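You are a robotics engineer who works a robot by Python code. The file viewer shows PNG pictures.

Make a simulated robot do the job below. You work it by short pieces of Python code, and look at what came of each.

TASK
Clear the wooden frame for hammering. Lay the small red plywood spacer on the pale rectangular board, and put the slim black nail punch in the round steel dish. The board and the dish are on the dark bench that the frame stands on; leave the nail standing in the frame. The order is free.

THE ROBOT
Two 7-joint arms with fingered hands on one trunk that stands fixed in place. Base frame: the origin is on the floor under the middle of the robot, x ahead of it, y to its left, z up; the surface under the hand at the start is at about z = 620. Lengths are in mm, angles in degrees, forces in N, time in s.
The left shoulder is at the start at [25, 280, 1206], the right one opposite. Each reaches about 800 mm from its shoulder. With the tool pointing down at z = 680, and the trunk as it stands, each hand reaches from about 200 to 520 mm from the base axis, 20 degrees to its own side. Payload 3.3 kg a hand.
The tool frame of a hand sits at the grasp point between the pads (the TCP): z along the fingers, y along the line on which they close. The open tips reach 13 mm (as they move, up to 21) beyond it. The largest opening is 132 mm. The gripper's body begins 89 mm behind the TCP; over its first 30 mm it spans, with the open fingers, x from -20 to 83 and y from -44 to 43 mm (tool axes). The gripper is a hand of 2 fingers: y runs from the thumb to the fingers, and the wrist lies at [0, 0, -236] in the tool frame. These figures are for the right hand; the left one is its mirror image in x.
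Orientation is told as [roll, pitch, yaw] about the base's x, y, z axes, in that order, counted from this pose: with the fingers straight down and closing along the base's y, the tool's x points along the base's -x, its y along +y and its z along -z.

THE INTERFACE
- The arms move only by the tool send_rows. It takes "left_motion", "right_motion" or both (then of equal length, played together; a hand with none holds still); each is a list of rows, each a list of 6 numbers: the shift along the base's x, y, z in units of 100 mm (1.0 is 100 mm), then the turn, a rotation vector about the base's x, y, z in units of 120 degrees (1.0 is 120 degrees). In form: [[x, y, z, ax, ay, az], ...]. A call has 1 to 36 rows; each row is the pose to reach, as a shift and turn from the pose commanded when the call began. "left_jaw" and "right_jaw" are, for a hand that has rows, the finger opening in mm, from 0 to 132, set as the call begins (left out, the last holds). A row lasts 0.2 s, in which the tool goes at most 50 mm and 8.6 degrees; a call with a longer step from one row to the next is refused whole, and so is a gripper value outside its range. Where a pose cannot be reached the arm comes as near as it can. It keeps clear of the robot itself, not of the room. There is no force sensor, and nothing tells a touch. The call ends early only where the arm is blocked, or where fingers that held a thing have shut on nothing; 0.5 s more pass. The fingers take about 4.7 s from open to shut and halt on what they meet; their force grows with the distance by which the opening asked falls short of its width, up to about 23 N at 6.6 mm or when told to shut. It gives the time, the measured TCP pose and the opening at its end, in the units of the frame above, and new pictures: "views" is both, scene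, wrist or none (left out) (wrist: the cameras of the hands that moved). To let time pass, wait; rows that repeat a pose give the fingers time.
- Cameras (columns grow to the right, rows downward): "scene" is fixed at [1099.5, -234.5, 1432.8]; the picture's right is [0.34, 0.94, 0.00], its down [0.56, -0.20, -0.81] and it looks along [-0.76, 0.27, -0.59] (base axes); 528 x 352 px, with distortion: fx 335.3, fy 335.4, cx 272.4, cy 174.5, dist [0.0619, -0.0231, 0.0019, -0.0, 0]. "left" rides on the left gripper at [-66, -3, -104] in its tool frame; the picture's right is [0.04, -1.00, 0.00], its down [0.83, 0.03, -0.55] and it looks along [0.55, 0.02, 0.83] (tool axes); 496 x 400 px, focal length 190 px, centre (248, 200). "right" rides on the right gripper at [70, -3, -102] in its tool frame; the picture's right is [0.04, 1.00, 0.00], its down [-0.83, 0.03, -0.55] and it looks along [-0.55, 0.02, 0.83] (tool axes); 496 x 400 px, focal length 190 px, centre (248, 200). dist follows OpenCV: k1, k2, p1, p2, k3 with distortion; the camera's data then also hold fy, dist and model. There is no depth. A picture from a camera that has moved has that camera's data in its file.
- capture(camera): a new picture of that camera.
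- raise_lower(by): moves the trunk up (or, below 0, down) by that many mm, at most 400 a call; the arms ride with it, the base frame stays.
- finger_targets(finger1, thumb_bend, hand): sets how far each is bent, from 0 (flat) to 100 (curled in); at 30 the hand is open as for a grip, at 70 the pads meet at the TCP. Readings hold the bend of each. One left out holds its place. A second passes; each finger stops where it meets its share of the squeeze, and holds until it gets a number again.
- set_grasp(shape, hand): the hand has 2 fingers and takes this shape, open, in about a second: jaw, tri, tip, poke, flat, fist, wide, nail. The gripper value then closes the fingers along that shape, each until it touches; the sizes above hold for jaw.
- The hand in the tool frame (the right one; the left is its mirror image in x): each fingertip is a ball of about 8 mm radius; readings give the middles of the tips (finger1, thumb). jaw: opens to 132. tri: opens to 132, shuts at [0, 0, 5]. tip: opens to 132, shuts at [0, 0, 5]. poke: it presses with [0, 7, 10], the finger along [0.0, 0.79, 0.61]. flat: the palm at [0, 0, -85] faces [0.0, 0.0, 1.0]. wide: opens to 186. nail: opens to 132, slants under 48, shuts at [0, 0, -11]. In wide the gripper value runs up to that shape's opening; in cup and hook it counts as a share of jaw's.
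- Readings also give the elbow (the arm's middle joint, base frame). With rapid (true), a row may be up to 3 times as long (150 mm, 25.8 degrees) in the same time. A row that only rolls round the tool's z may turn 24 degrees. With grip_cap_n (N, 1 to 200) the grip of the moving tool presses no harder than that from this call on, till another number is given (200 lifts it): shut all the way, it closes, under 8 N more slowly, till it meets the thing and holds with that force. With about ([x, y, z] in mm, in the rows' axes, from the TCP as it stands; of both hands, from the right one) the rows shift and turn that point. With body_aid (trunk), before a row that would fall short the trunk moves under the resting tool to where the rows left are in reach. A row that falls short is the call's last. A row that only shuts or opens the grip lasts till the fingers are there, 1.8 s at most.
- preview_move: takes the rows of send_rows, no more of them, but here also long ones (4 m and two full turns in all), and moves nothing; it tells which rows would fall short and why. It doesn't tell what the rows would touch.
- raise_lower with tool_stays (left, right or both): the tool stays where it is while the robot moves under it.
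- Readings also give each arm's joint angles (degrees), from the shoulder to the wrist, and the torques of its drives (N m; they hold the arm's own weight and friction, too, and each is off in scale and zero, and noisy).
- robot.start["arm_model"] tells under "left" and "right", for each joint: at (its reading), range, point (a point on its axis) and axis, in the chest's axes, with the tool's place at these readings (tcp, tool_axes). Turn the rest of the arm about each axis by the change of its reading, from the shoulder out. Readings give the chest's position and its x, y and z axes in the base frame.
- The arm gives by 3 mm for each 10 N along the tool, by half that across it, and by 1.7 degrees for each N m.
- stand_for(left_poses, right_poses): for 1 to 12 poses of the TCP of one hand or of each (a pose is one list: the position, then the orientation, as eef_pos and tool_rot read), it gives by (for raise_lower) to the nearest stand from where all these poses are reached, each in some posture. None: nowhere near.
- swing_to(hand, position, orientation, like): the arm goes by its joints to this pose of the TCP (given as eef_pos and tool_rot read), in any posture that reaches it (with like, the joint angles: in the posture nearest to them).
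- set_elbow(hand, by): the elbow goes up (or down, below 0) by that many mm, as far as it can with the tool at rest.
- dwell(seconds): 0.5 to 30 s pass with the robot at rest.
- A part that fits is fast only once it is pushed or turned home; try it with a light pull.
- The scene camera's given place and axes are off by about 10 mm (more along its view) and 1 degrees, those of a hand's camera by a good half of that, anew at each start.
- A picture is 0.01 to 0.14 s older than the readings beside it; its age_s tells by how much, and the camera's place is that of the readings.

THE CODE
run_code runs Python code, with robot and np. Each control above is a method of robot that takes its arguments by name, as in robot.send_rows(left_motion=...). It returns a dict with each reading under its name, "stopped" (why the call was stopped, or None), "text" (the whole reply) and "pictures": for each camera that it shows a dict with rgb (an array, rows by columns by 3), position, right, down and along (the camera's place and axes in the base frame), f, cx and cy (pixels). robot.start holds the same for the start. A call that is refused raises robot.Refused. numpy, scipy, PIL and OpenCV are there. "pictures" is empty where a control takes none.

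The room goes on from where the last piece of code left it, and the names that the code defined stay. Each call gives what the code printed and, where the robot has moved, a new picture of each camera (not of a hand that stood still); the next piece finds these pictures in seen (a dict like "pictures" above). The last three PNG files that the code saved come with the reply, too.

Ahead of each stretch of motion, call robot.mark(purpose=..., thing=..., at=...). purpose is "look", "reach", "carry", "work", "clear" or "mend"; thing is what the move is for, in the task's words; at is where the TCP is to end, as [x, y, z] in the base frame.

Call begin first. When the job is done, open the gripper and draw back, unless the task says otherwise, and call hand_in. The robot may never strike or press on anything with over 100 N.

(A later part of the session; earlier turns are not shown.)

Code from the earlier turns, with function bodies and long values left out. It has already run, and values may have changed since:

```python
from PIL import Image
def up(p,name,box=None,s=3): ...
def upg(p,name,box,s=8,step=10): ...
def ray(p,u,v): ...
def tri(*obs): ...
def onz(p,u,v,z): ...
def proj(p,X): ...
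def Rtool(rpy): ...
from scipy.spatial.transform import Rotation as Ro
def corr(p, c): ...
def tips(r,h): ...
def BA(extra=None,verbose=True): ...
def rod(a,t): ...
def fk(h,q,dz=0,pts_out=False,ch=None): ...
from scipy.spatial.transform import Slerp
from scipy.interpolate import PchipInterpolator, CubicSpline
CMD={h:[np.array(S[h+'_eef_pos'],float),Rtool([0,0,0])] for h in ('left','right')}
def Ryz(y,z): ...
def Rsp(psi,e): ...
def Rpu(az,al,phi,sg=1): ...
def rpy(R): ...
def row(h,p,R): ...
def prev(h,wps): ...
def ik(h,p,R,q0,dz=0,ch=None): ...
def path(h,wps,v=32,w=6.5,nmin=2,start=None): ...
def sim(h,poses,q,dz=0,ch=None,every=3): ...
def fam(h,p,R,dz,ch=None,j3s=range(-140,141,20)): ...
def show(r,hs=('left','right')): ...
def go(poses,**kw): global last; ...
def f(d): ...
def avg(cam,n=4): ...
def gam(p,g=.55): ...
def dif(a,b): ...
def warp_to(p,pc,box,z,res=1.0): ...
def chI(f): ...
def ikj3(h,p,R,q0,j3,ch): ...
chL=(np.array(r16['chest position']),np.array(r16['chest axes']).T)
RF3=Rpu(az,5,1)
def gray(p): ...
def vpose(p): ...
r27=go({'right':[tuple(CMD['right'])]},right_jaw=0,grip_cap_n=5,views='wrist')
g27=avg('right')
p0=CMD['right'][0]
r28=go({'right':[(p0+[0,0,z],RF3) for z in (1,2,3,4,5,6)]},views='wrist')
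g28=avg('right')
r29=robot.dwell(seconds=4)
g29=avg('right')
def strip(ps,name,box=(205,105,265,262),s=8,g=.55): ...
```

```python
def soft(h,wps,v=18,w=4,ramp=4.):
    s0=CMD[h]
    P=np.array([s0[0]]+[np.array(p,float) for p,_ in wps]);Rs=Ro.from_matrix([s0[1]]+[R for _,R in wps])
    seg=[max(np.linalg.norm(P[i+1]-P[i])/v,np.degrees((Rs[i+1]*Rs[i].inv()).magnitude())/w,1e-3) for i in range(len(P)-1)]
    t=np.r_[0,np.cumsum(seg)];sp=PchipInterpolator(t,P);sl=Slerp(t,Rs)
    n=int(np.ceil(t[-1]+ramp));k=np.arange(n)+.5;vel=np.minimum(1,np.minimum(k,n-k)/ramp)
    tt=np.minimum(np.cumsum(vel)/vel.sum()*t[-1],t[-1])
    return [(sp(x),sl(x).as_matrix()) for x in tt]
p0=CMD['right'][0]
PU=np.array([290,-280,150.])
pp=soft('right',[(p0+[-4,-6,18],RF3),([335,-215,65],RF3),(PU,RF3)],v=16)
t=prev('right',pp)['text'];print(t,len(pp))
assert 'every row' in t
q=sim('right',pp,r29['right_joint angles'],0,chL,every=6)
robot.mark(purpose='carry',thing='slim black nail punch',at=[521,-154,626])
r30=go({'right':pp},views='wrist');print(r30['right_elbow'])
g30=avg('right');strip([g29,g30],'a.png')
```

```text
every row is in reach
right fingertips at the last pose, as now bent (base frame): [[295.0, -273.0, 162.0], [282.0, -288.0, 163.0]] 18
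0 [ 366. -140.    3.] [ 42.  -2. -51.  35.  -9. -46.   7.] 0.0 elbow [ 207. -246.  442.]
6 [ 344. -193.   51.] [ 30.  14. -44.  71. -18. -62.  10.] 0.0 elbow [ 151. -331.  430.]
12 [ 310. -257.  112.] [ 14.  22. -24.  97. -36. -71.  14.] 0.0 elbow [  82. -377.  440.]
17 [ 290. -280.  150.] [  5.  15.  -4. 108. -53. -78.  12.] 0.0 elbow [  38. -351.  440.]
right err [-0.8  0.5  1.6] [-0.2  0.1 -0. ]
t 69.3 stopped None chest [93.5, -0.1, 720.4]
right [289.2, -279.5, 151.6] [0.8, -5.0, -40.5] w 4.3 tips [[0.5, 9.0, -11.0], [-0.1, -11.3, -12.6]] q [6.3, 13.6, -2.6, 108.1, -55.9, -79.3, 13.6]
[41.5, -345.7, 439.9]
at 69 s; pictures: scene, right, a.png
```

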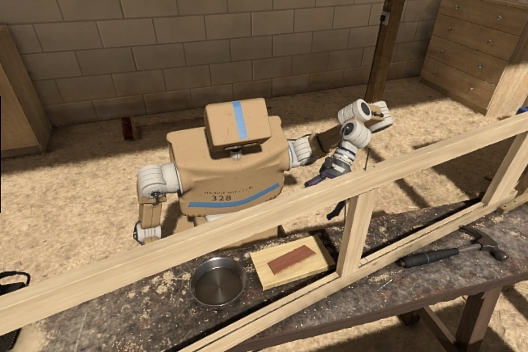

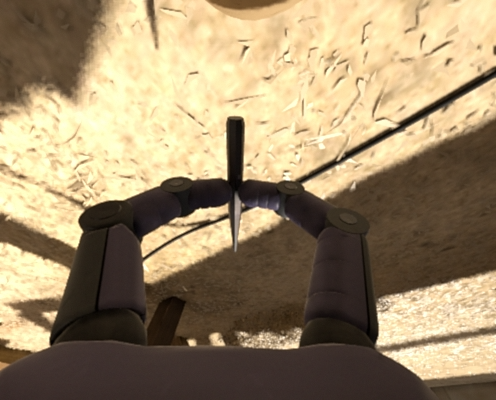

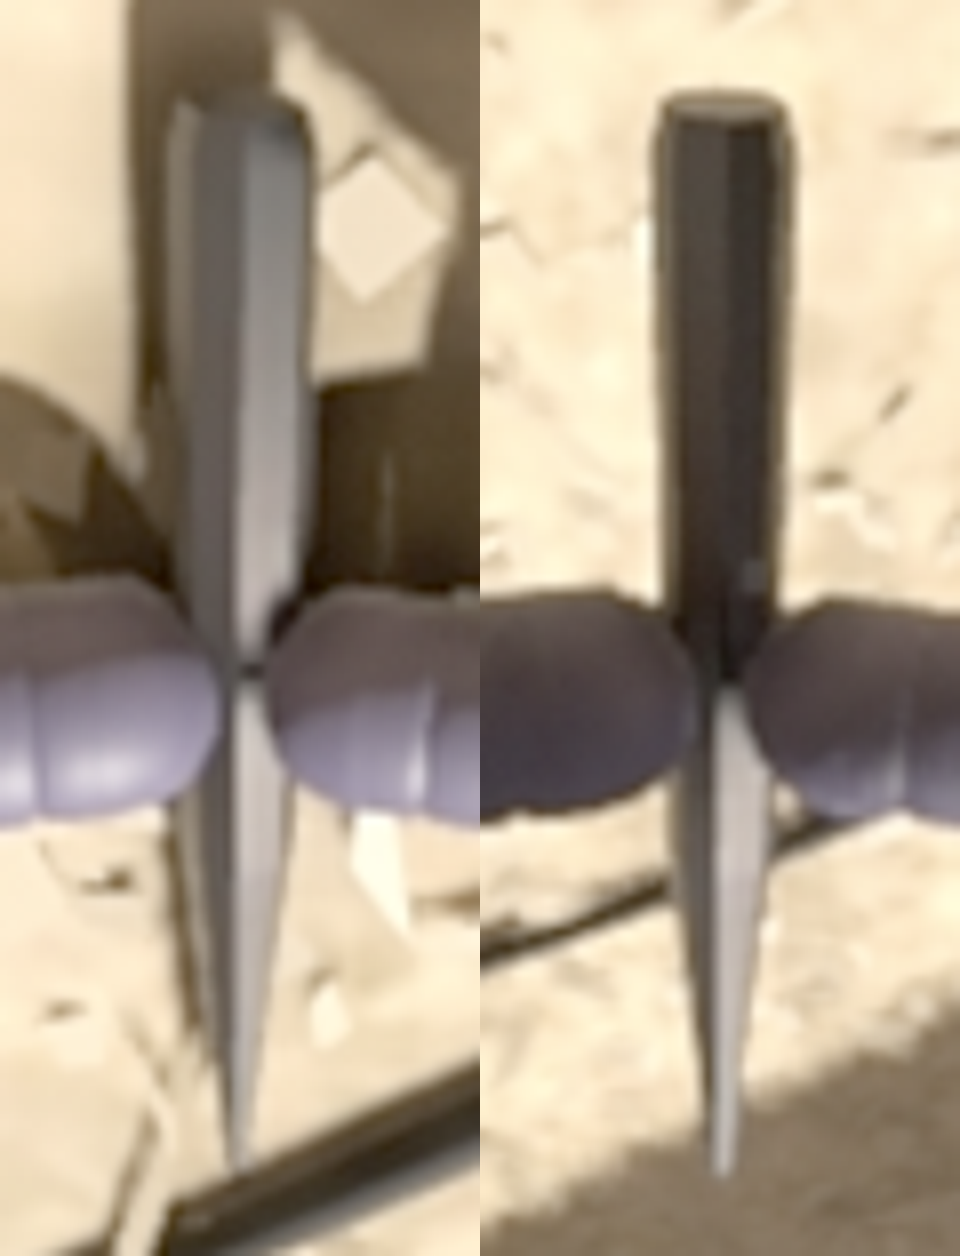

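```python
def chZ(z):
    zs=[720,1035,1205];return (np.array([np.interp(z,zs,[93.5,24,9.5]),0,z]),Ro.from_euler('y',np.interp(z,zs,[25.4,5.75,1.5]),degrees=True).as_matrix())
DC=np.array([530.2,-162.3])
for zc in (1060,1090):
  for azd in (-40,-15):
    print('---',zc,azd)
    q=np.array(r30['right_joint angles'])
    for z in np.linspace(720,zc,5):
        q,e=ik('right',PU+[0,0,z-720],RF3,q,0,chZ(z))
    print(q.round(0),e)
    Rd=Rpu(azd,5,1);a_=np.array([np.cos(np.radians(azd)),np.sin(np.radians(azd))])
    PD=np.r_[DC-11*a_,639.5]+11.8*Rd[:,2]
    pp=path('right',[([300,-280,600],RF3),([335,-260,665],RF3),([430,-205,682],Rd),(PD+[0,0,48],Rd),(PD,Rd)],start=[PU+[0,0,zc-720],RF3],v=24)
    sim('right',pp,q,0,chZ(zc),every=4)
```

```text
--- 1060 -40
[ -1.  12.  -3.  95. -57. -80.  13.] 0.000425485811708664
0 [ 290. -280.  496.] [ -1.  10.  -0.  96. -60. -82.  12.] 0.0 elbow [  35. -329.  771.]
4 [ 298. -280.  586.] [   2.  -19.   28.  116.  -61. -107.  -21.] 0.0 elbow [  48. -197.  779.]
8 [ 337. -259.  666.] [   4.    3.   -8.  123.   -0. -114.  -41.] 24.7 elbow [  62. -292.  768.]
12 [ 418. -212.  682.] [  23.   -1.  -14.  102.    0. -114.  -36.] 21.2 elbow [ 155. -267.  792.]
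16 [ 515. -160.  678.] [  45.   -8.  -16.   69.    1. -105.  -33.] 0.0 elbow [ 242. -230.  856.]
20 [ 523. -156.  628.] [ 45.  -9. -16.  57.   1. -94. -33.] 0.0 elbow [ 243. -227.  858.]
--- 1060 -15
[ -1.  12.  -3.  95. -57. -80.  13.] 0.000425485811708664
0 [ 290. -280.  496.] [ -1.  10.  -0.  96. -60. -82.  12.] 0.0 elbow [  35. -329.  771.]
4 [ 298. -280.  585.] [   2.  -19.   28.  116.  -61. -107.  -21.] 0.0 elbow [  48. -197.  779.]
8 [ 336. -259.  665.] [   4.    3.   -8.  123.   -0. -114.  -42.] 24.4 elbow [  61. -292.  768.]
12 [ 416. -213.  682.] [  22.   -2.  -12.  104.   -0. -114.  -59.] 19.0 elbow [ 149. -264.  790.]
16 [ 513. -163.  678.] [  43.   -8.  -13.   72.    1. -105.  -60.] 0.0 elbow [ 235. -232.  850.]
20 [ 521. -160.  628.] [ 43.  -9. -13.  60.   1. -94. -60.] 0.0 elbow [ 236. -230.  851.]
--- 1090 -40
[ -1.  12.  -3.  95. -57. -79.  13.] 0.0004006776185770327
0 [ 290. -280.  526.] [ -1.  10.  -0.  96. -60. -82.  12.] 0.0 elbow [  35. -330.  802.]
4 [ 303. -279.  613.] [   3.  -18.   27.  113.  -62. -107.  -19.] 0.0 elbow [  52. -203.  808.]
8 [ 356. -248.  672.] [   9.    2.  -10.  114.   -0. -114.  -39.] 5.3 elbow [  87. -287.  802.]
12 [ 442. -198.  682.] [  27.   -3.  -15.   92.    0. -111.  -35.] 0.0 elbow [ 174. -259.  833.]
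16 [ 523. -156.  676.] [ 45.  -9. -16.  59.   1. -97. -33.] 0.0 elbow [ 244. -227.  892.]
19 [ 523. -156.  628.] [ 45.  -9. -16.  48.   1. -87. -33.] 0.0 elbow [ 244. -225.  892.]
--- 1090 -15
[ -1.  12.  -3.  95. -57. -79.  13.] 0.0004006776185770327
0 [ 290. -280.  527.] [ -1.  10.  -0.  96. -60. -82.  12.] 0.0 elbow [  35. -329.  802.]
4 [ 305. -278.  618.] [   3.  -19.   27.  114.  -61. -108.  -20.] 0.0 elbow [  55. -199.  809.]
8 [ 364. -243.  674.] [  10.    1.  -10.  113.   -0. -114.  -49.] 4.2 elbow [  94. -282.  803.]
12 [ 458. -190.  682.] [  29.   -5.  -12.   88.   -3. -108.  -60.] 0.0 elbow [ 182. -249.  839.]
16 [ 521. -160.  659.] [ 43.  -8. -13.  60.  -1. -94. -58.] 0.0 elbow [ 236. -230.  883.]
18 [ 521. -160.  628.] [ 43.  -9. -13.  53.  -1. -87. -58.] 0.0 elbow [ 236. -230.  883.]
at 69 s; pictures: none, as the robot has not moved
```

```python
for j3 in (-60,-85):
  q0,e=ikj3('right',PU,RF3,[55,45,-80,110,-60,-45,70],j3,chL);print('j3',q0.round(0),fk('right',q0,0,True,chL)[3].round(0))
  for zc in (1060,):
    azd=-40.4;q=q0
    for z in np.linspace(720,zc,5):
        q,e=ik('right',PU+[0,0,z-720],RF3,q,0,chZ(z))
    Rd=Rpu(azd,5,1);a_=np.array([np.cos(np.radians(azd)),np.sin(np.radians(azd))])
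    PD=np.r_[DC-11*a_,639.5]+11.8*Rd[:,2]
    pp=path('right',[([300,-280,600],RF3),([335,-260,665],RF3),([430,-205,682],Rd),(PD+[0,0,48],Rd),(PD,Rd)],start=[PU+[0,0,zc-720],RF3],v=24)
    sim('right',pp,q,0,chZ(zc),every=2)
```

```text
j3 [ 40.  44. -60. 107. -63. -58.  74.] [ 178. -462.  498.]
0 [ 290. -280.  496.] [ 33.  39. -64.  95. -67. -50.  74.] 0.0 elbow [ 160. -444.  851.]
2 [ 292. -280.  540.] [ 37.  40. -62. 104. -82. -48.  89.] 0.0 elbow [ 175. -449.  864.]
4 [ 298. -280.  586.] [ 57.  43. -83. 113. -83. -38. 107.] 0.0 elbow [ 222. -459.  920.]
6 [ 310. -275.  632.] [ 74.  42. -94. 120. -83. -28. 118.] 0.0 elbow [ 255. -455.  974.]
8 [ 337. -259.  666.] [ 84.  38. -98. 118. -83. -19. 121.] 0.0 elbow [ 278. -438. 1008.]
10 [ 374. -237.  676.] [ 86.  32. -97. 109. -83. -15. 117.] 0.0 elbow [ 295. -412. 1018.]
12 [ 418. -212.  682.] [ 88.  25. -97.  94. -82. -12. 110.] 0.0 elbow [ 311. -376. 1024.]
14 [ 467. -185.  681.] [ 90.  15. -99.  74. -79.  -7. 100.] 0.0 elbow [ 324. -329. 1029.]
16 [ 515. -160.  678.] [  91.    1. -105.   46.  -75.    2.   87.] 0.0 elbow [ 328. -260. 1030.]
18 [ 523. -156.  658.] [  88.   -4. -109.   36.  -72.    6.   83.] 0.0 elbow [ 323. -234. 1016.]
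20 [ 523. -156.  628.] [  84.   -8. -115.   27.  -67.   11.   81.] 0.0 elbow [ 315. -215.  994.]
j3 [ 57.  46. -85. 108. -56. -52.  85.] [ 227. -468.  526.]
0 [ 290. -280.  496.] [ 48.  41. -89.  97. -58. -42.  85.] 0.0 elbow [ 202. -448.  886.]
2 [ 292. -280.  540.] [ 53.  43. -87. 106. -70. -41.  96.] 0.0 elbow [ 212. -456.  904.]
4 [ 298. -280.  586.] [ 59.  43. -86. 114. -81. -37. 107.] 0.0 elbow [ 226. -459.  926.]
6 [ 310. -275.  632.] [ 74.  42. -94. 120. -83. -28. 118.] 0.0 elbow [ 255. -455.  974.]
8 [ 337. -259.  666.] [ 84.  38. -98. 118. -83. -19. 121.] 0.0 elbow [ 278. -438. 1008.]
10 [ 374. -237.  676.] [ 86.  32. -97. 109. -83. -15. 117.] 0.0 elbow [ 295. -412. 1018.]
12 [ 418. -212.  682.] [ 88.  25. -97.  94. -82. -12. 110.] 0.0 elbow [ 311. -376. 1024.]
14 [ 467. -185.  681.] [ 90.  15. -99.  74. -79.  -7. 100.] 0.0 elbow [ 324. -329. 1029.]
16 [ 515. -160.  678.] [  91.    1. -105.   46.  -75.    2.   87.] 0.0 elbow [ 328. -260. 1030.]
18 [ 523. -156.  658.] [  88.   -4. -109.   36.  -72.    6.   83.] 0.0 elbow [ 323. -234. 1016.]
20 [ 523. -156.  628.] [  84.   -8. -115.   27.  -67.   11.   81.] 0.0 elbow [ 315. -215.  994.]
at 69 s; pictures: none, as the robot has not moved
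```

```python
robot.mark(purpose='carry',thing='slim black nail punch',at=[523,-156,628])
r31=robot.set_elbow(hand='right',by=84);show(r31,['right']);print(r31['right_elbow'])
g31=avg('right',2)
if r31['right_width']>2.5 and r31['right_elbow'][0]<270 and r31['right_elbow'][1]<-400 and not r31['stopped']:
    r32=robot.raise_lower(by=315,tool_stays='left');show(r32);print(r32['right_elbow'])
    g32=avg('right',2);strip([g30,g31,g32],'a.png')
else: strip([g30,g31],'a.png')
```

```text
t 71.2 stopped None chest [94.0, -0.3, 720.2]
right [291.2, -279.7, 149.8] [1.0, -5.1, -40.6] w 4.3 tips [[0.5, 9.0, -11.0], [-0.1, -11.3, -12.6]] q [52.6, 45.7, -78.0, 107.7, -58.8, -53.6, 82.4]
[214.4, -470.8, 515.9]
t 76.6 stopped None chest [23.5, -0.2, 1033.6]
left [475.0, 148.7, 770.0] [-0.1, -44.2, -59.8] w 65.2 tips [[0.1, 40.5, 4.8], [0.0, -40.6, 4.7]] q [120.5, 40.5, -141.5, 111.8, -7.4, 0.7, -172.8]
right [291.7, -279.5, 465.9] [1.1, -5.1, -40.5] w 4.3 tips [[0.5, 9.0, -11.0], [-0.1, -11.3, -12.6]] q [28.2, 37.9, -57.3, 93.6, -66.1, -52.6, 68.3]
[150.4, -439.1, 813.5]
at 77 s; pictures: scene, right, a.png
```

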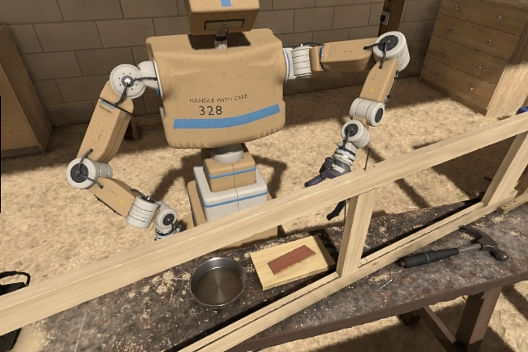

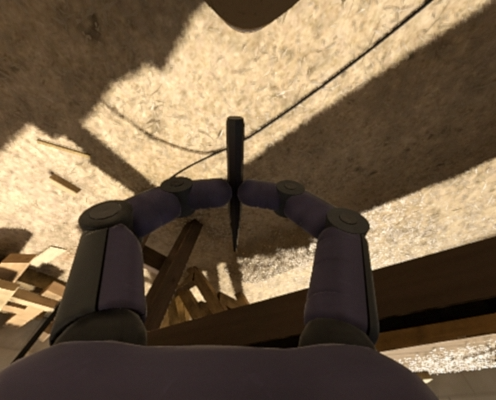

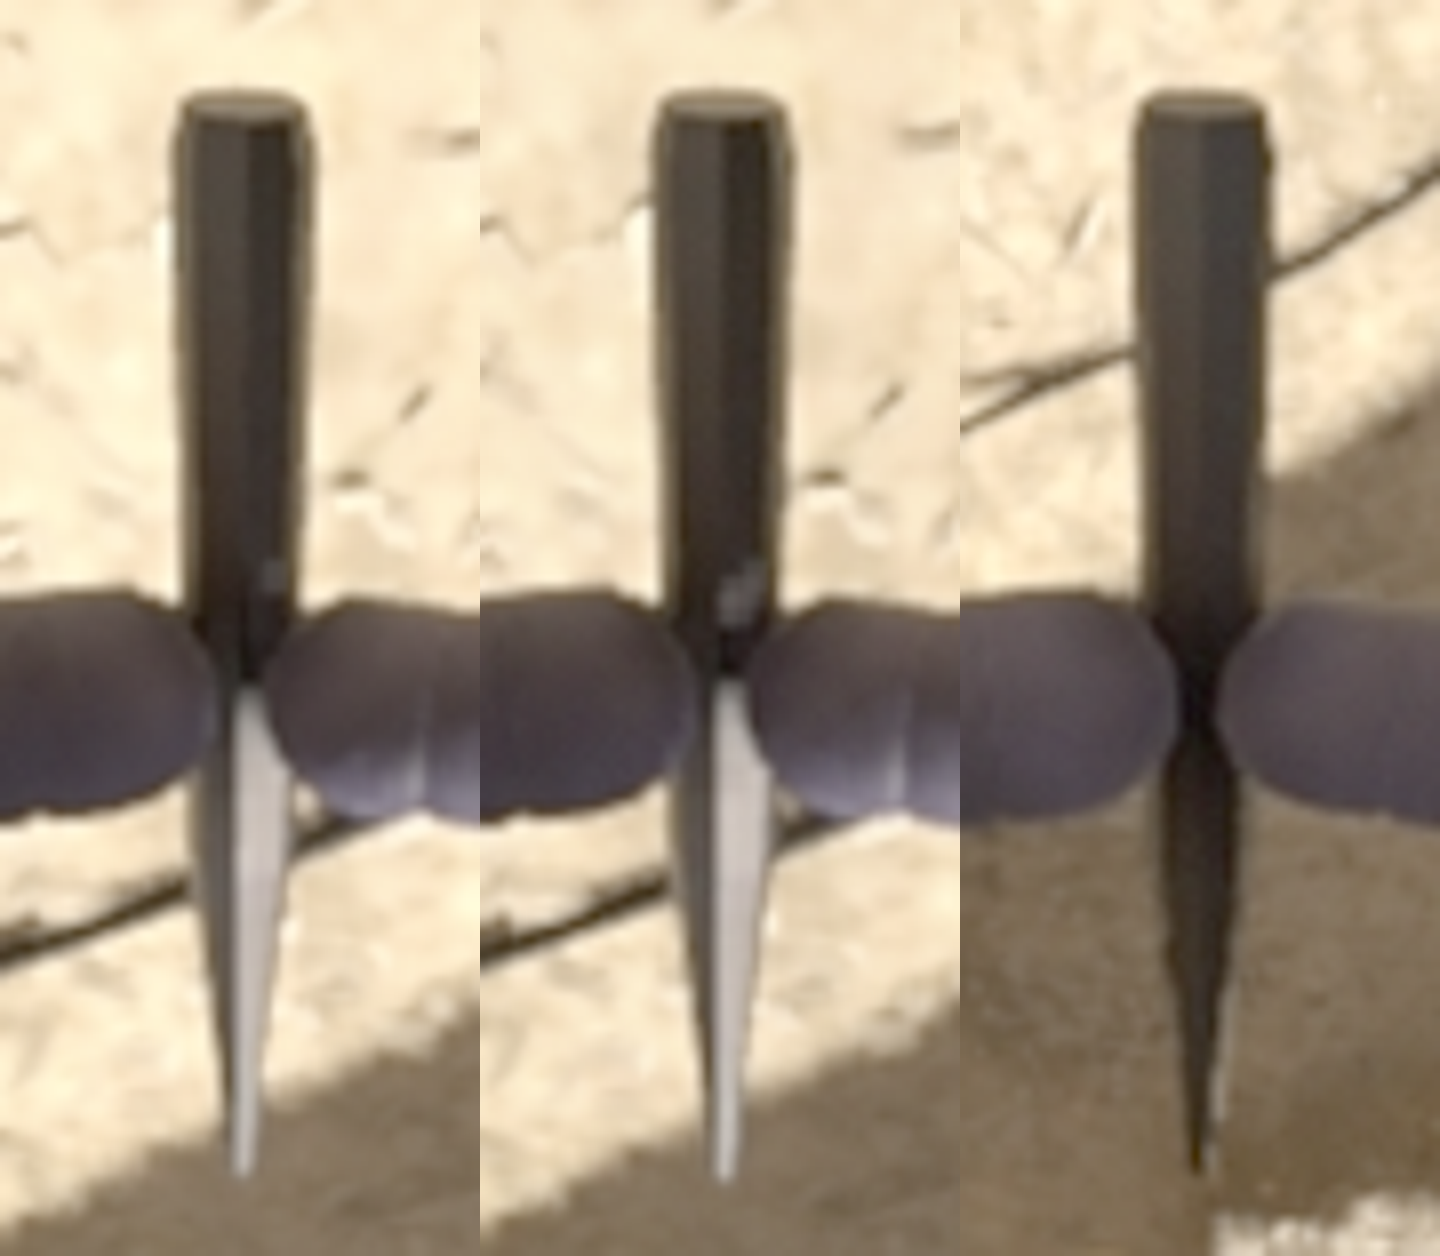

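```python
for h in CMD: CMD[h]=[np.array(r32[h+'_eef_pos'],float),Rtool(r32[h+'_tool_rot'])]
print(robot.preview_move(right_motion=[[0]*6])['text'],tips(r32,'right'))
a_=np.array([np.cos(np.radians(-40.4)),np.sin(np.radians(-40.4))])
PD=np.r_[DC-11*a_,639.5]+11.8*RF3[:,2];print(PD)
pp=soft('right',[([298,-278,610],RF3),([330,-262,672],RF3),([420,-212,690],RF3),(PD+[-14,-8,58],RF3),(PD+[0,0,32],RF3),(PD+[0,0,12],RF3)],v=19)
t=prev('right',pp+[(PD,RF3)])['text'];print(t,len(pp))
assert 'every row' in t
robot.mark(purpose='carry',thing='slim black nail punch',at=PD.tolist())
r33=go({'right':pp},views='both')
g33,s33,l33=avg('right',2),avg('scene',2),avg('left',2)
upg(gam(g33,.8),'a.png',(90,40,390,300),5,20);upg(gam(s33,.7),'b.png',(170,225,270,315),12);upg(gam(l33,.7),'c.png',(250,0,400,90),9)
```

```text
every row is in reach
right fingertips at the last pose, as now bent (base frame): [[295.0, -273.0, 477.0], [282.0, -288.0, 478.0]] [array([ 296.27301707, -271.84983313,  476.9820784 ]), array([ 283.4443496 , -287.6248564 ,  478.24062174])]
[ 522.73903438 -155.68136469  627.74669292]
every row is in reach
right fingertips at the last pose, as now bent (base frame): [[527.0, -149.0, 639.0], [513.0, -164.0, 640.0]] 29
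right err [-3.  -0.5  0.9] [0.1 0.2 0. ]
t 83.5 stopped None chest [26.0, 0.9, 1035.0]
right [519.7, -156.2, 640.6] [1.0, -4.8, -40.5] w 4.2 tips [[0.5, 9.0, -11.0], [-0.1, -11.3, -12.6]] q [94.5, -1.3, -120.2, 48.2, -65.0, 13.7, 94.5]
at 83 s; pictures: scene, right, a.png, b.png, c.png
```

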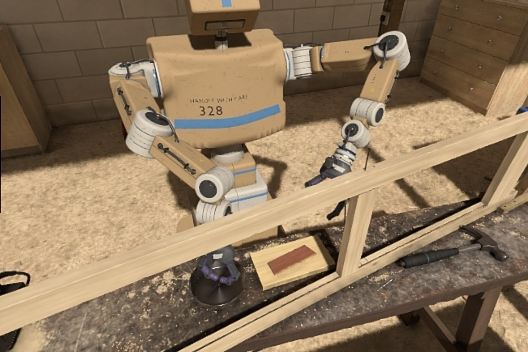

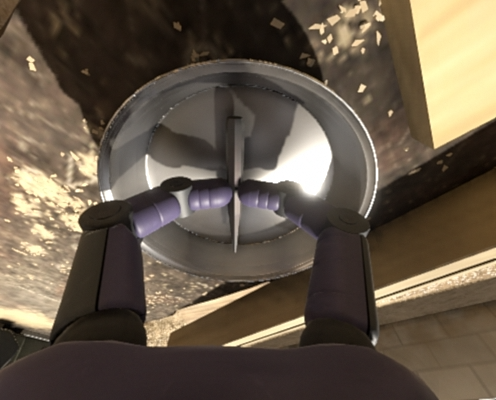

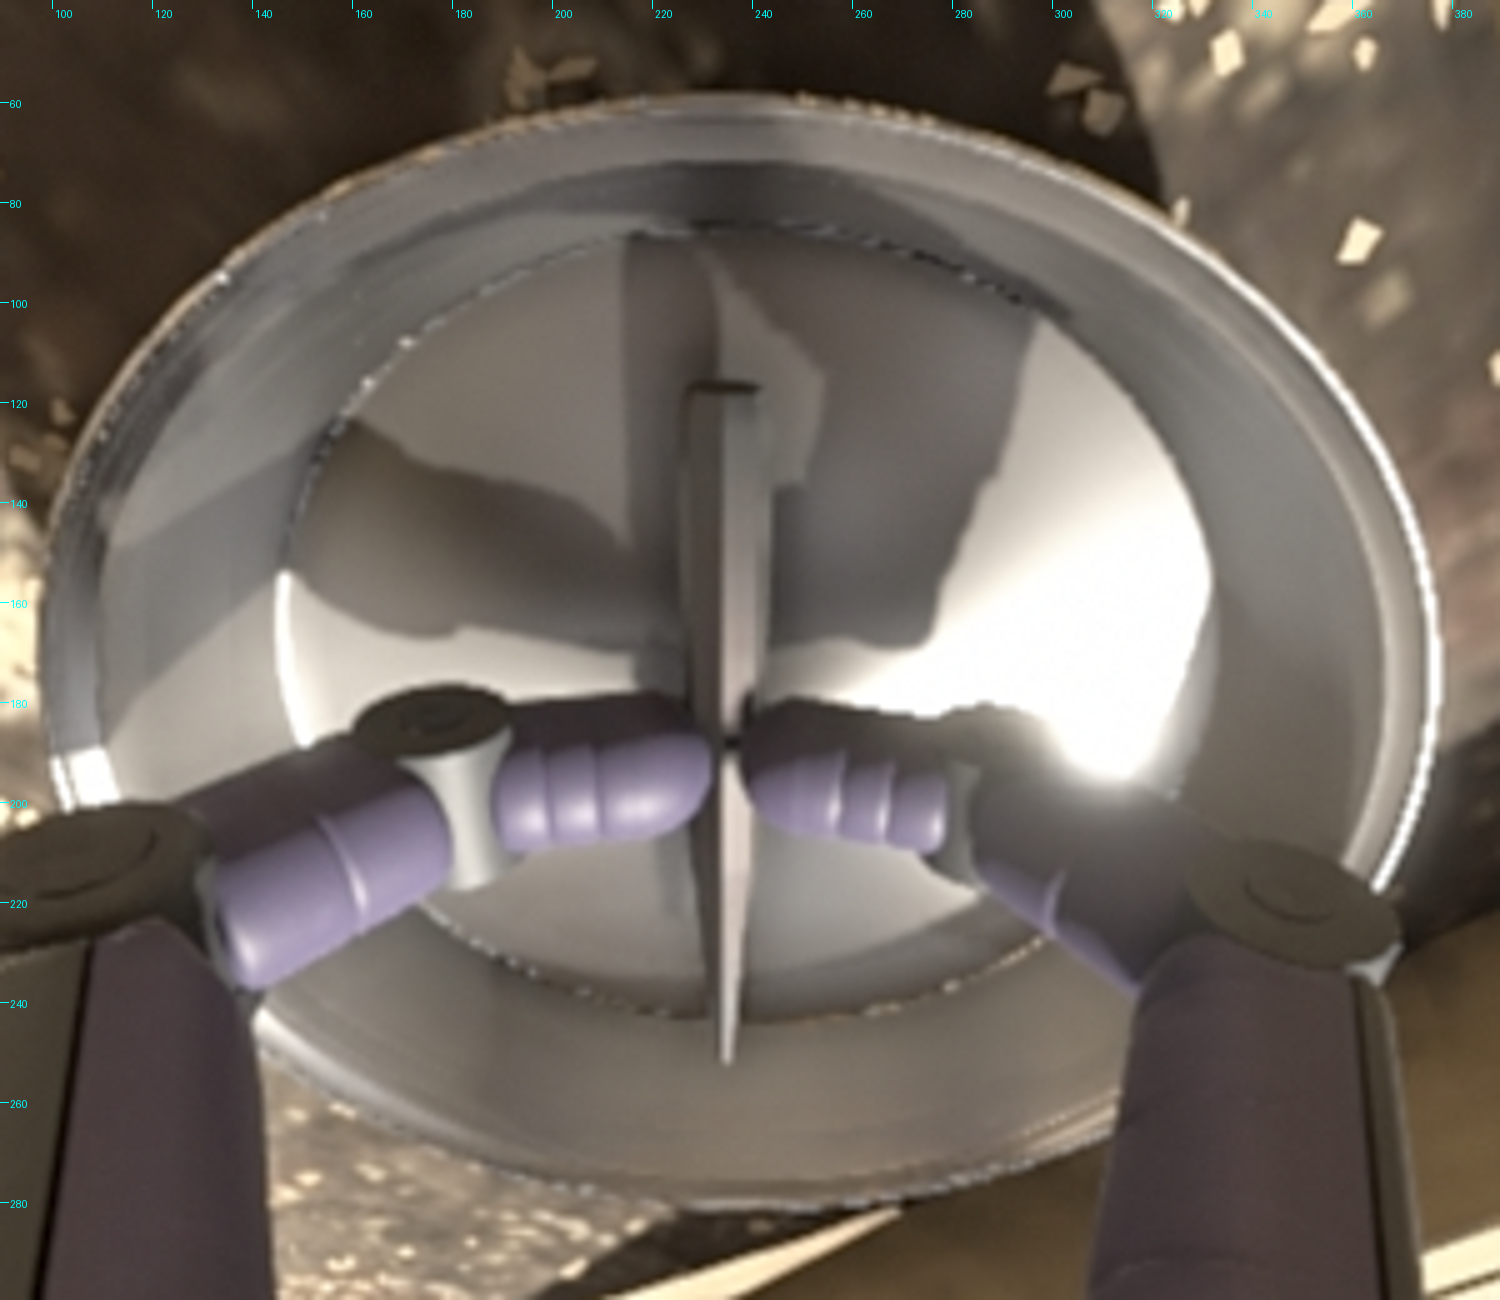

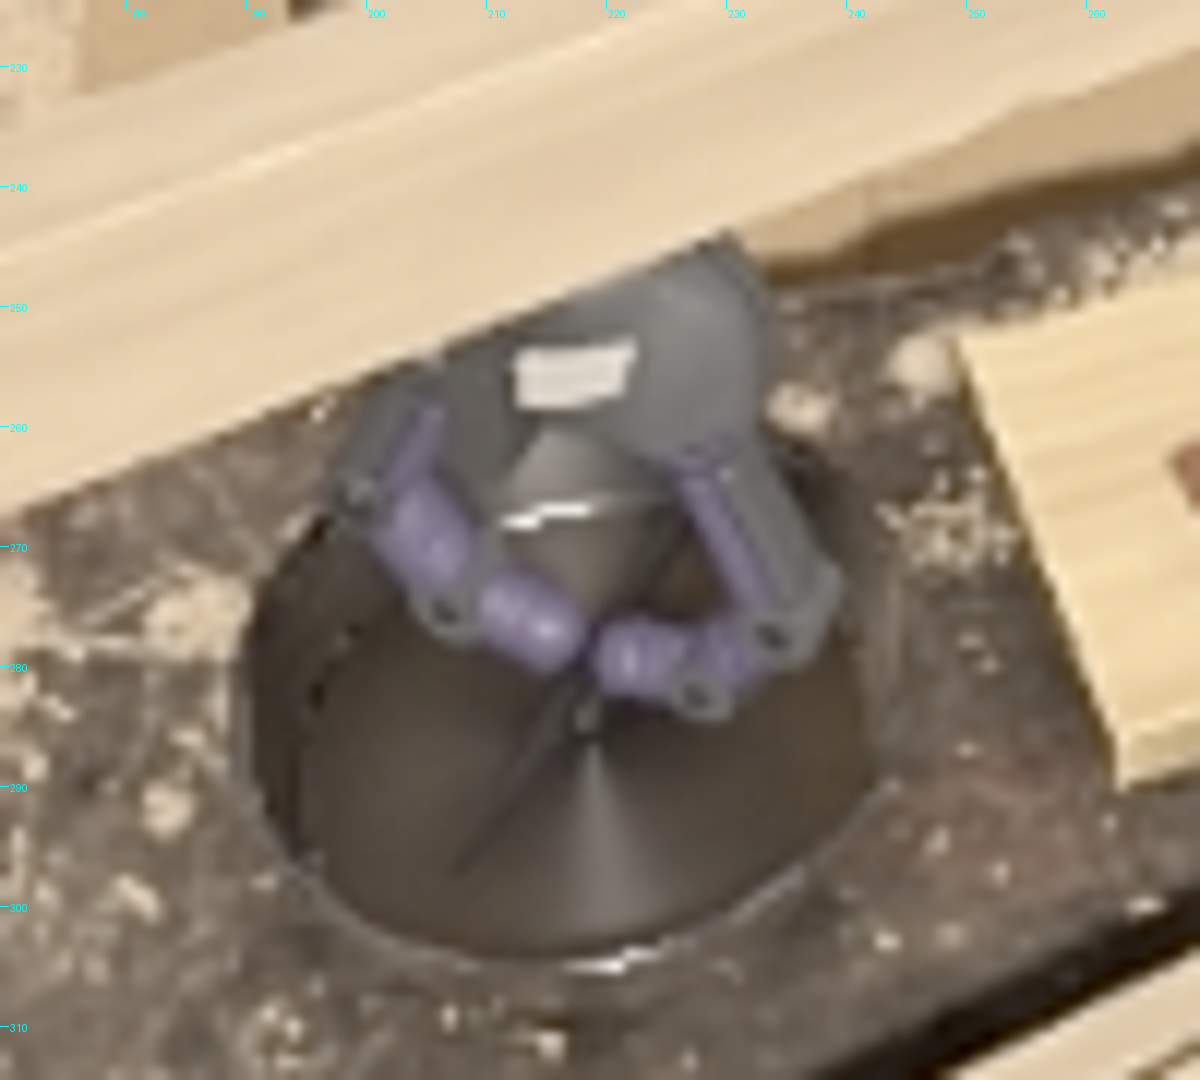

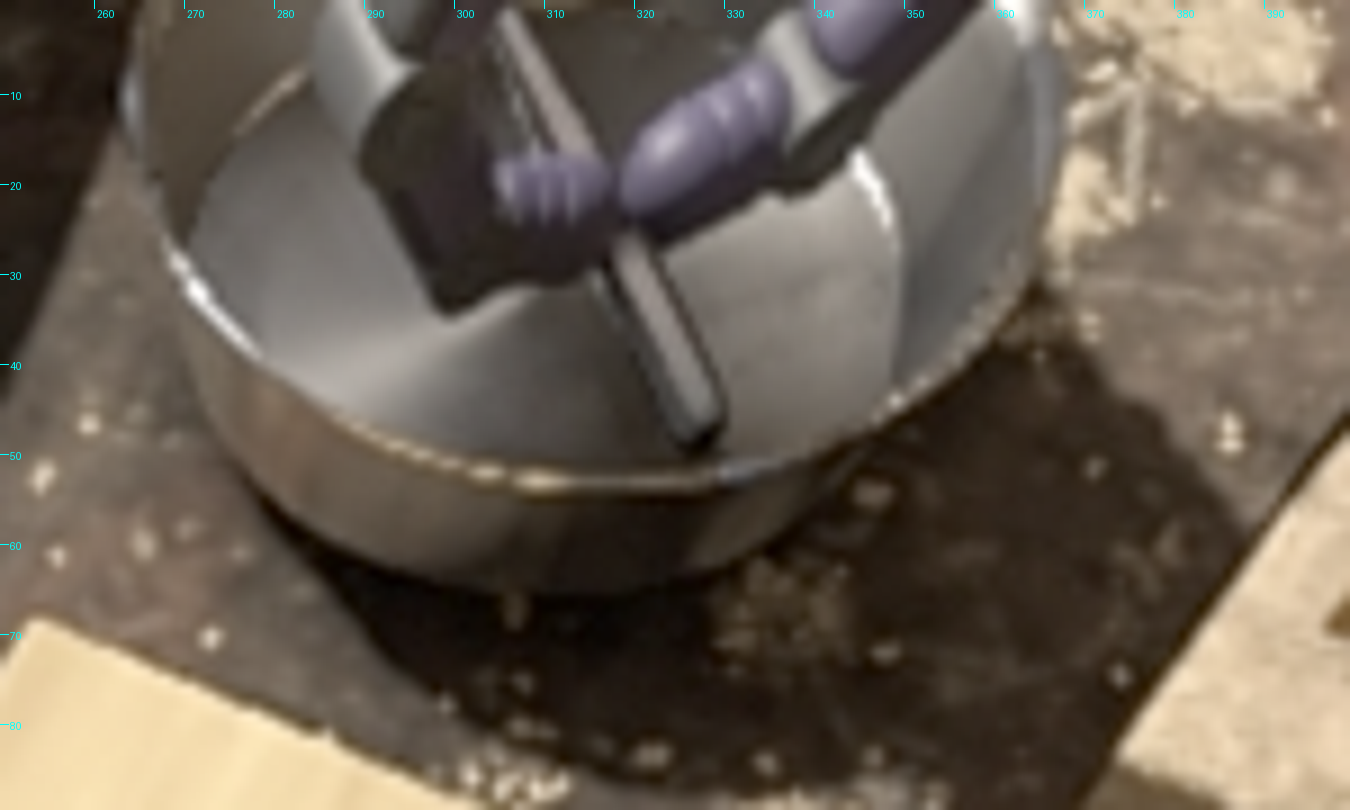

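```python
p0=CMD['right'][0]
robot.mark(purpose='carry',thing='slim black nail punch',at=(p0+[1,0,-11.5]).tolist())
r34=go({'right':[(p0+[-z/11.5,0,z],RF3) for z in (-4,-9,-11.5)]},views='wrist')
upg(gam(r34['pictures']['right'],.8),'a.png',(90,40,390,300),4,20)
p0=CMD['right'][0]
PE=np.array([430,-220,800.])
pp=[(p0,RF3)]*2+soft('right',[(p0+[0,0,45],RF3),(p0+[-15,-10,90],RF3),(PE,RF3)],v=32,ramp=3.)
t=prev('right',pp)['text'];print(t,len(pp))
assert 'every row' in t
robot.mark(purpose='clear',thing='slim black nail punch',at=PE.tolist())
r35=go({'right':pp},right_jaw=24,views='both')
sE,lE=avg('scene'),avg('left')
upg(gam(sE,.8),'b.png',(170,130,400,320),7,20);up(gam(lE,.8),'c.png',(140,0,420,260),5)
```

```text
right err [-1.  -1.   3.4] [0.2 0.2 0. ]
t 84.5 stopped None chest [23.9, 1.2, 1033.2]
right [522.7, -156.7, 631.6] [1.0, -4.7, -40.5] w 5.6 tips [[0.1, 7.9, -12.0], [-0.1, -11.0, -13.3]] q [92.8, -2.9, -121.7, 44.2, -63.9, 15.0, 93.0]
every row is in reach
right fingertips at the last pose, as now bent (base frame): [[433.0, -214.0, 812.0], [421.0, -229.0, 813.0]] 12
right err [-1.  -0.5  0.1] [ 0.2  0.2 -0.1]
t 88.9 stopped None chest [23.2, 0.6, 1034.9]
right [429.0, -220.5, 800.1] [1.0, -4.7, -40.6] w 22.8 tips [[0.4, 19.6, -11.2], [0.4, -20.4, -11.0]] q [124.2, 23.7, -117.0, 103.2, -71.1, 17.2, 117.4]
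at 89 s; pictures: scene, right, a.png, b.png, c.png
```

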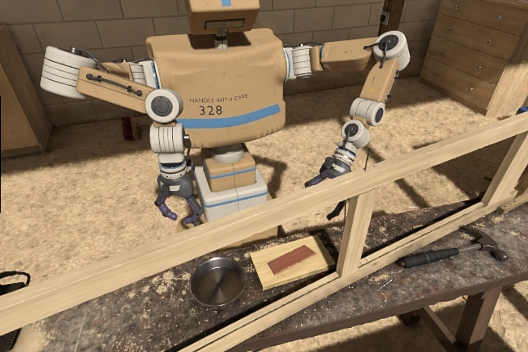

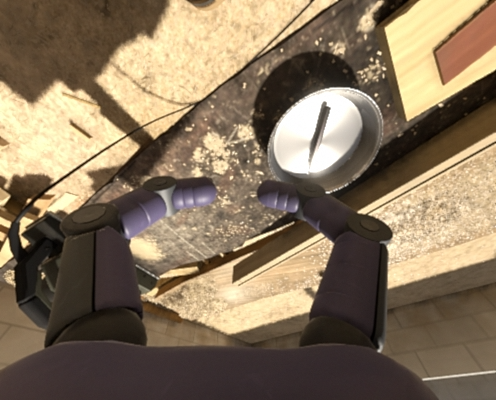

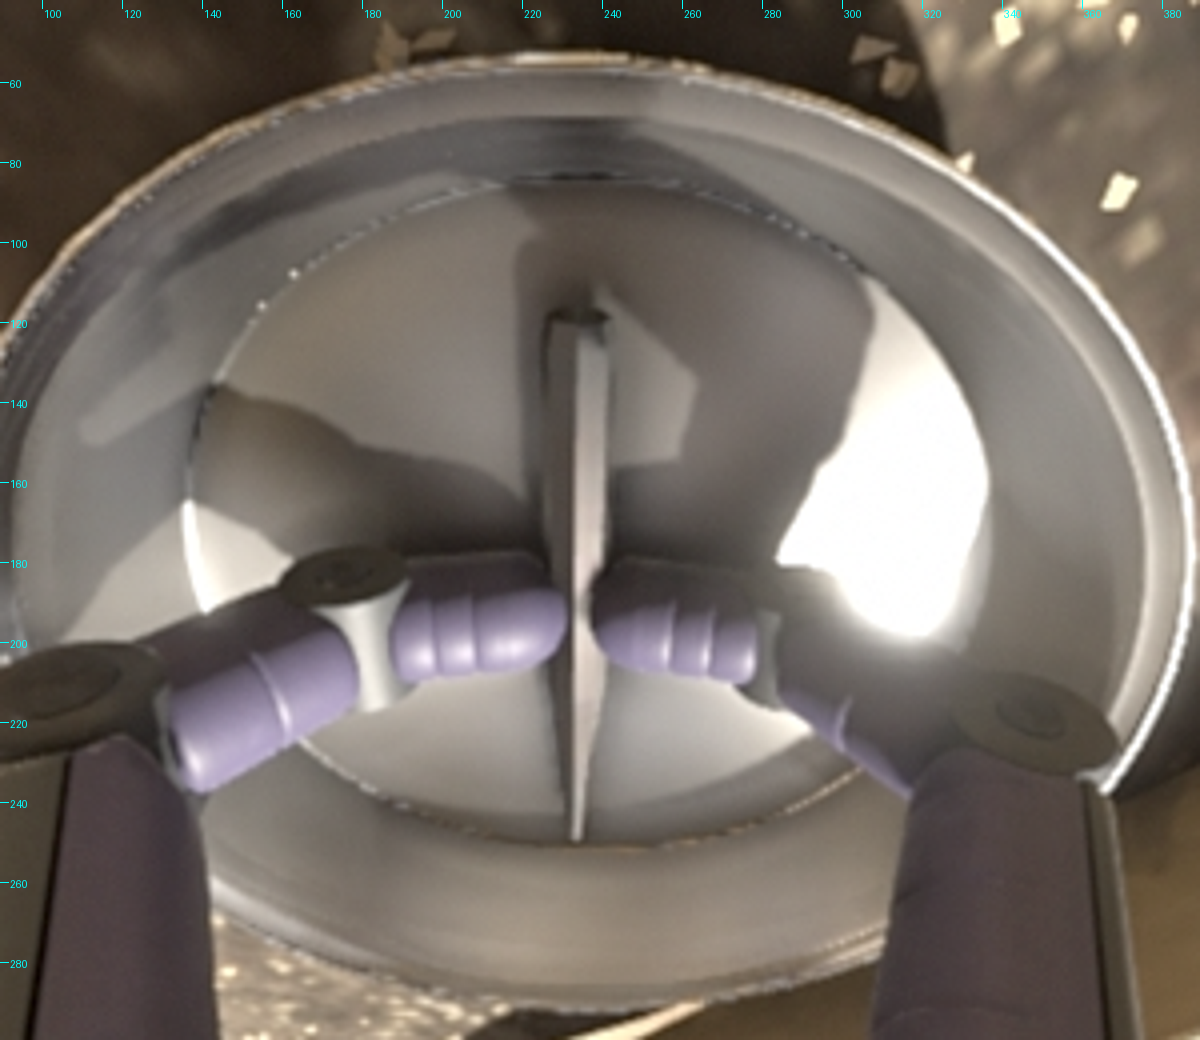

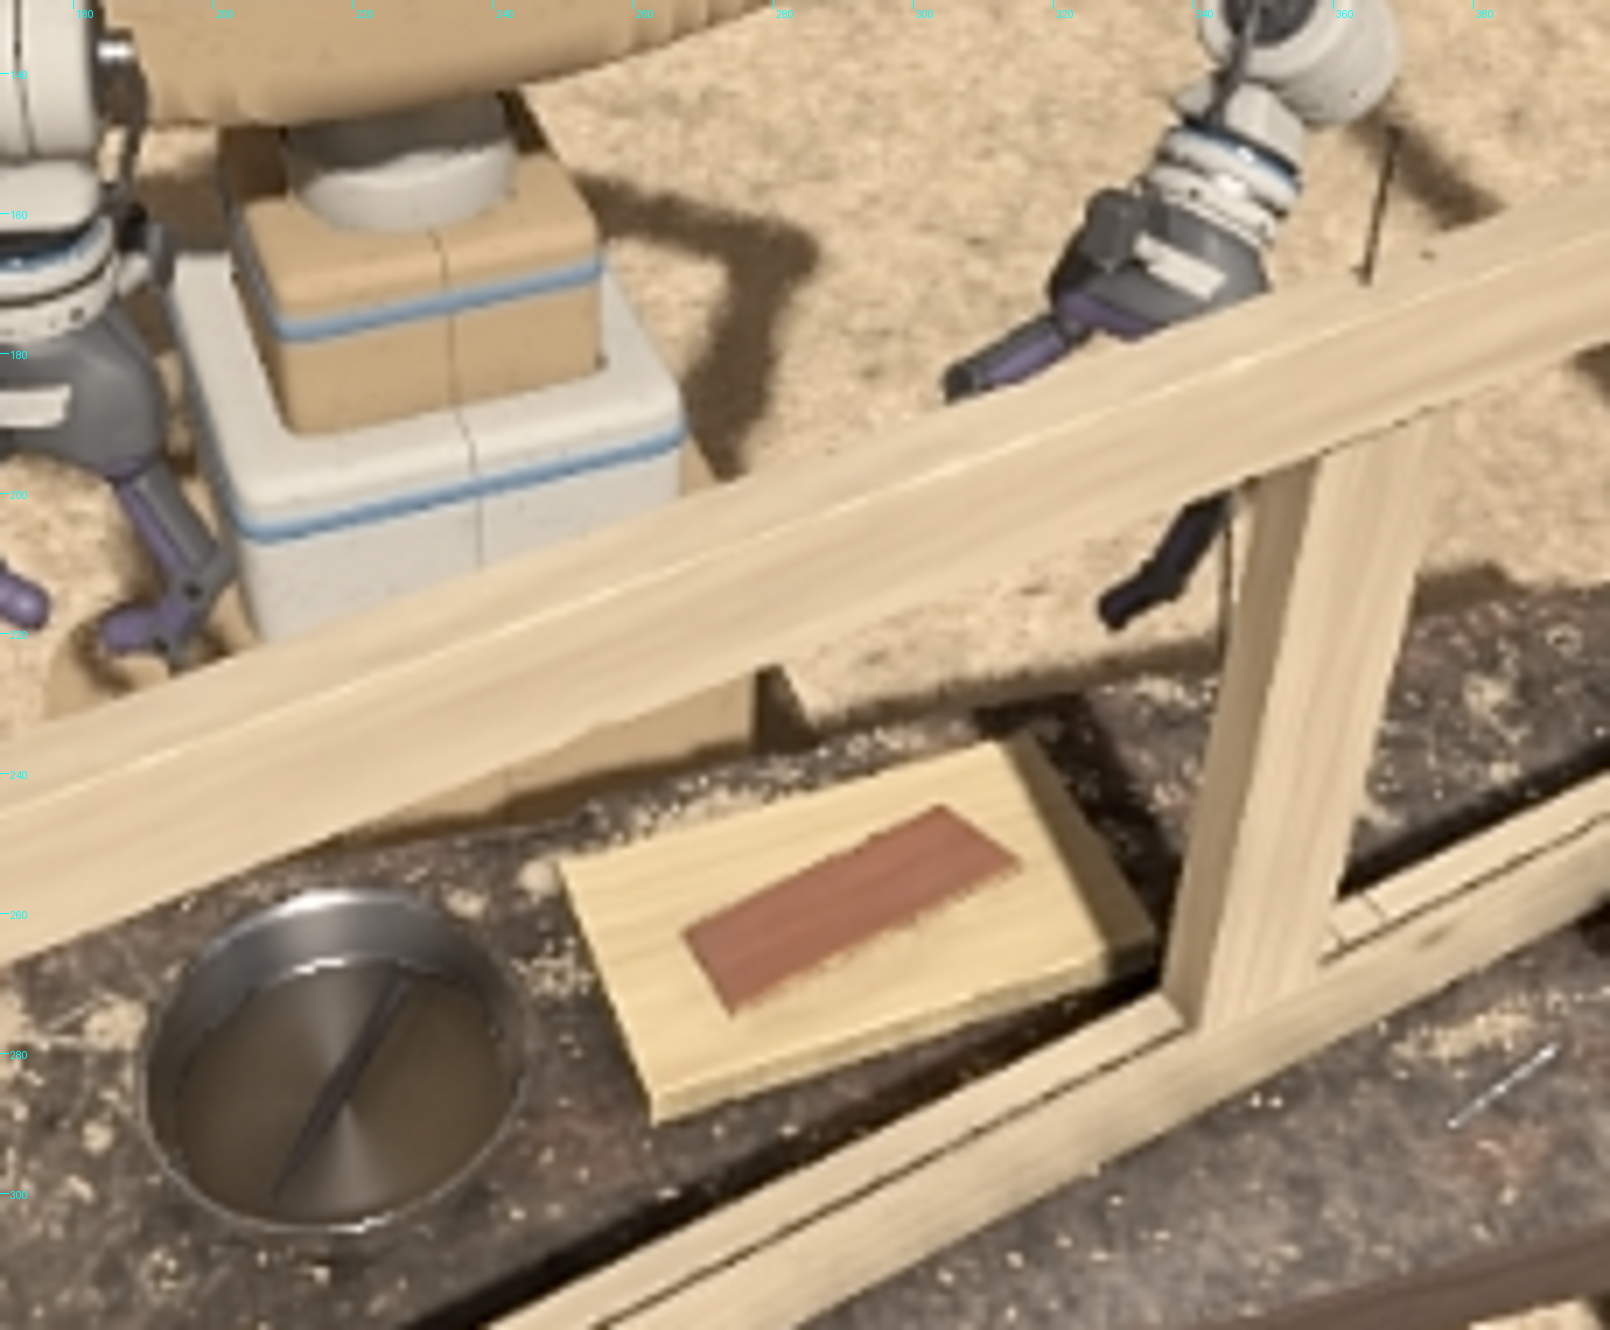

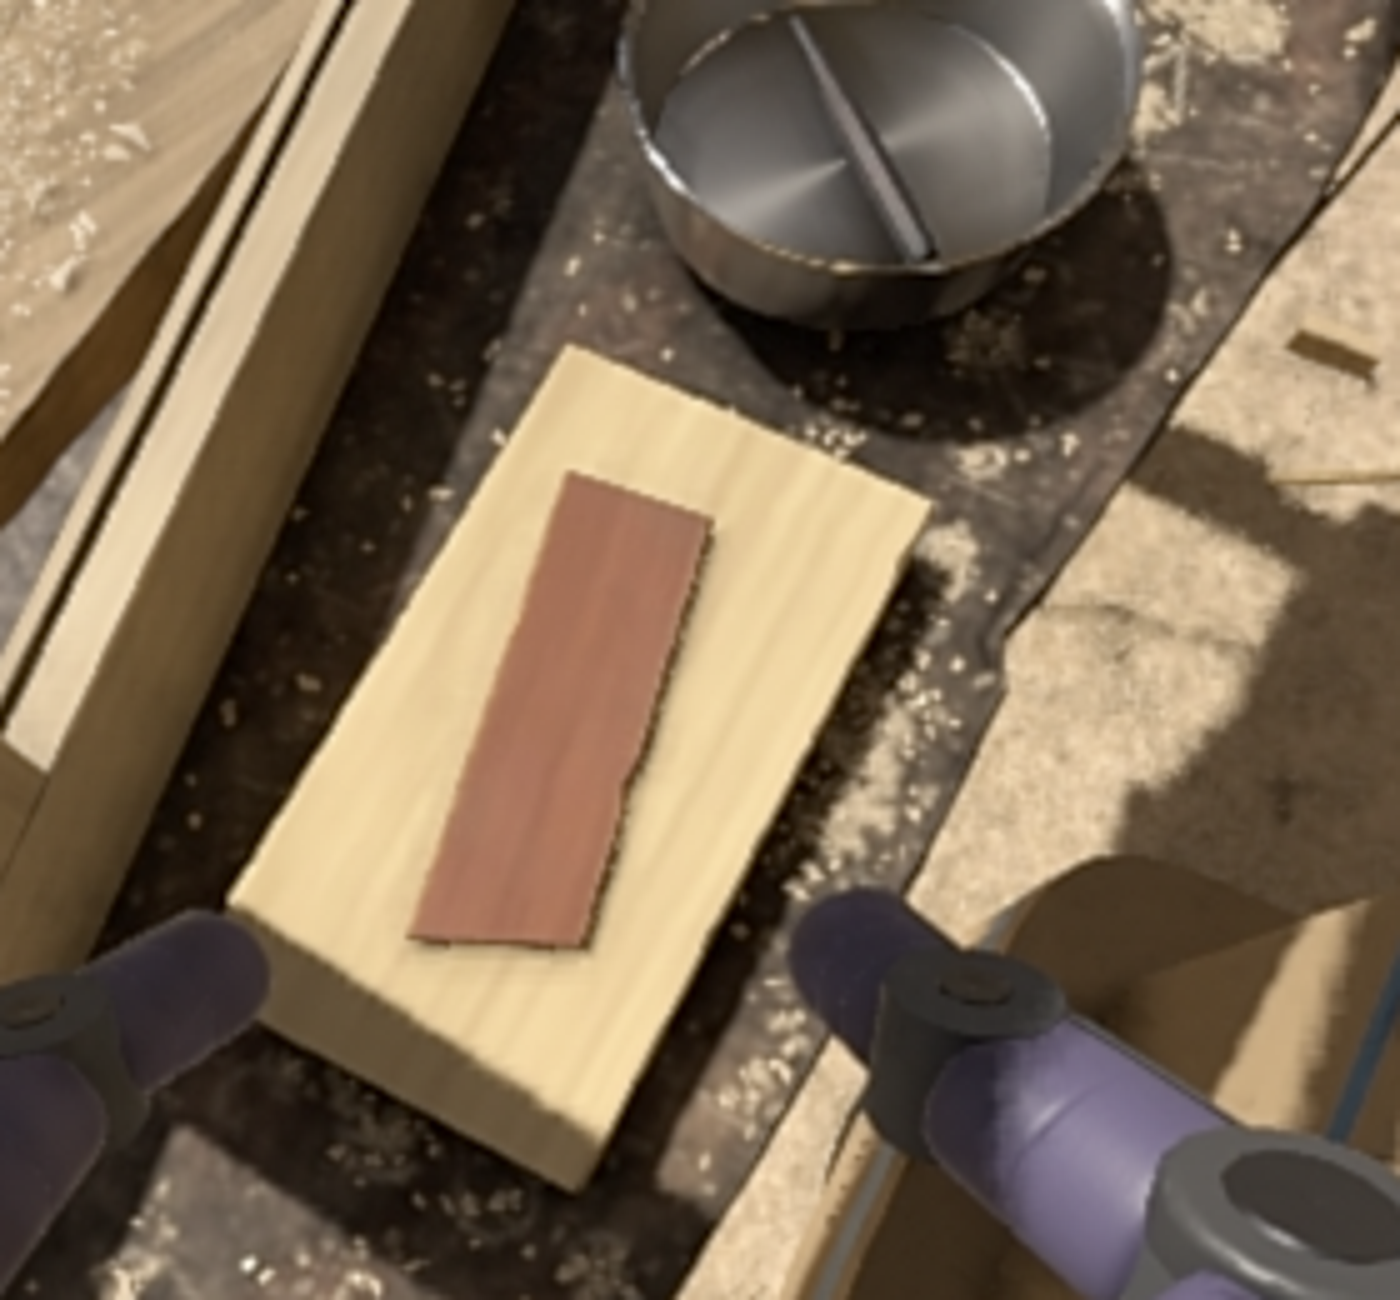

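Request:
hand_in()

```text
Handed in.
```

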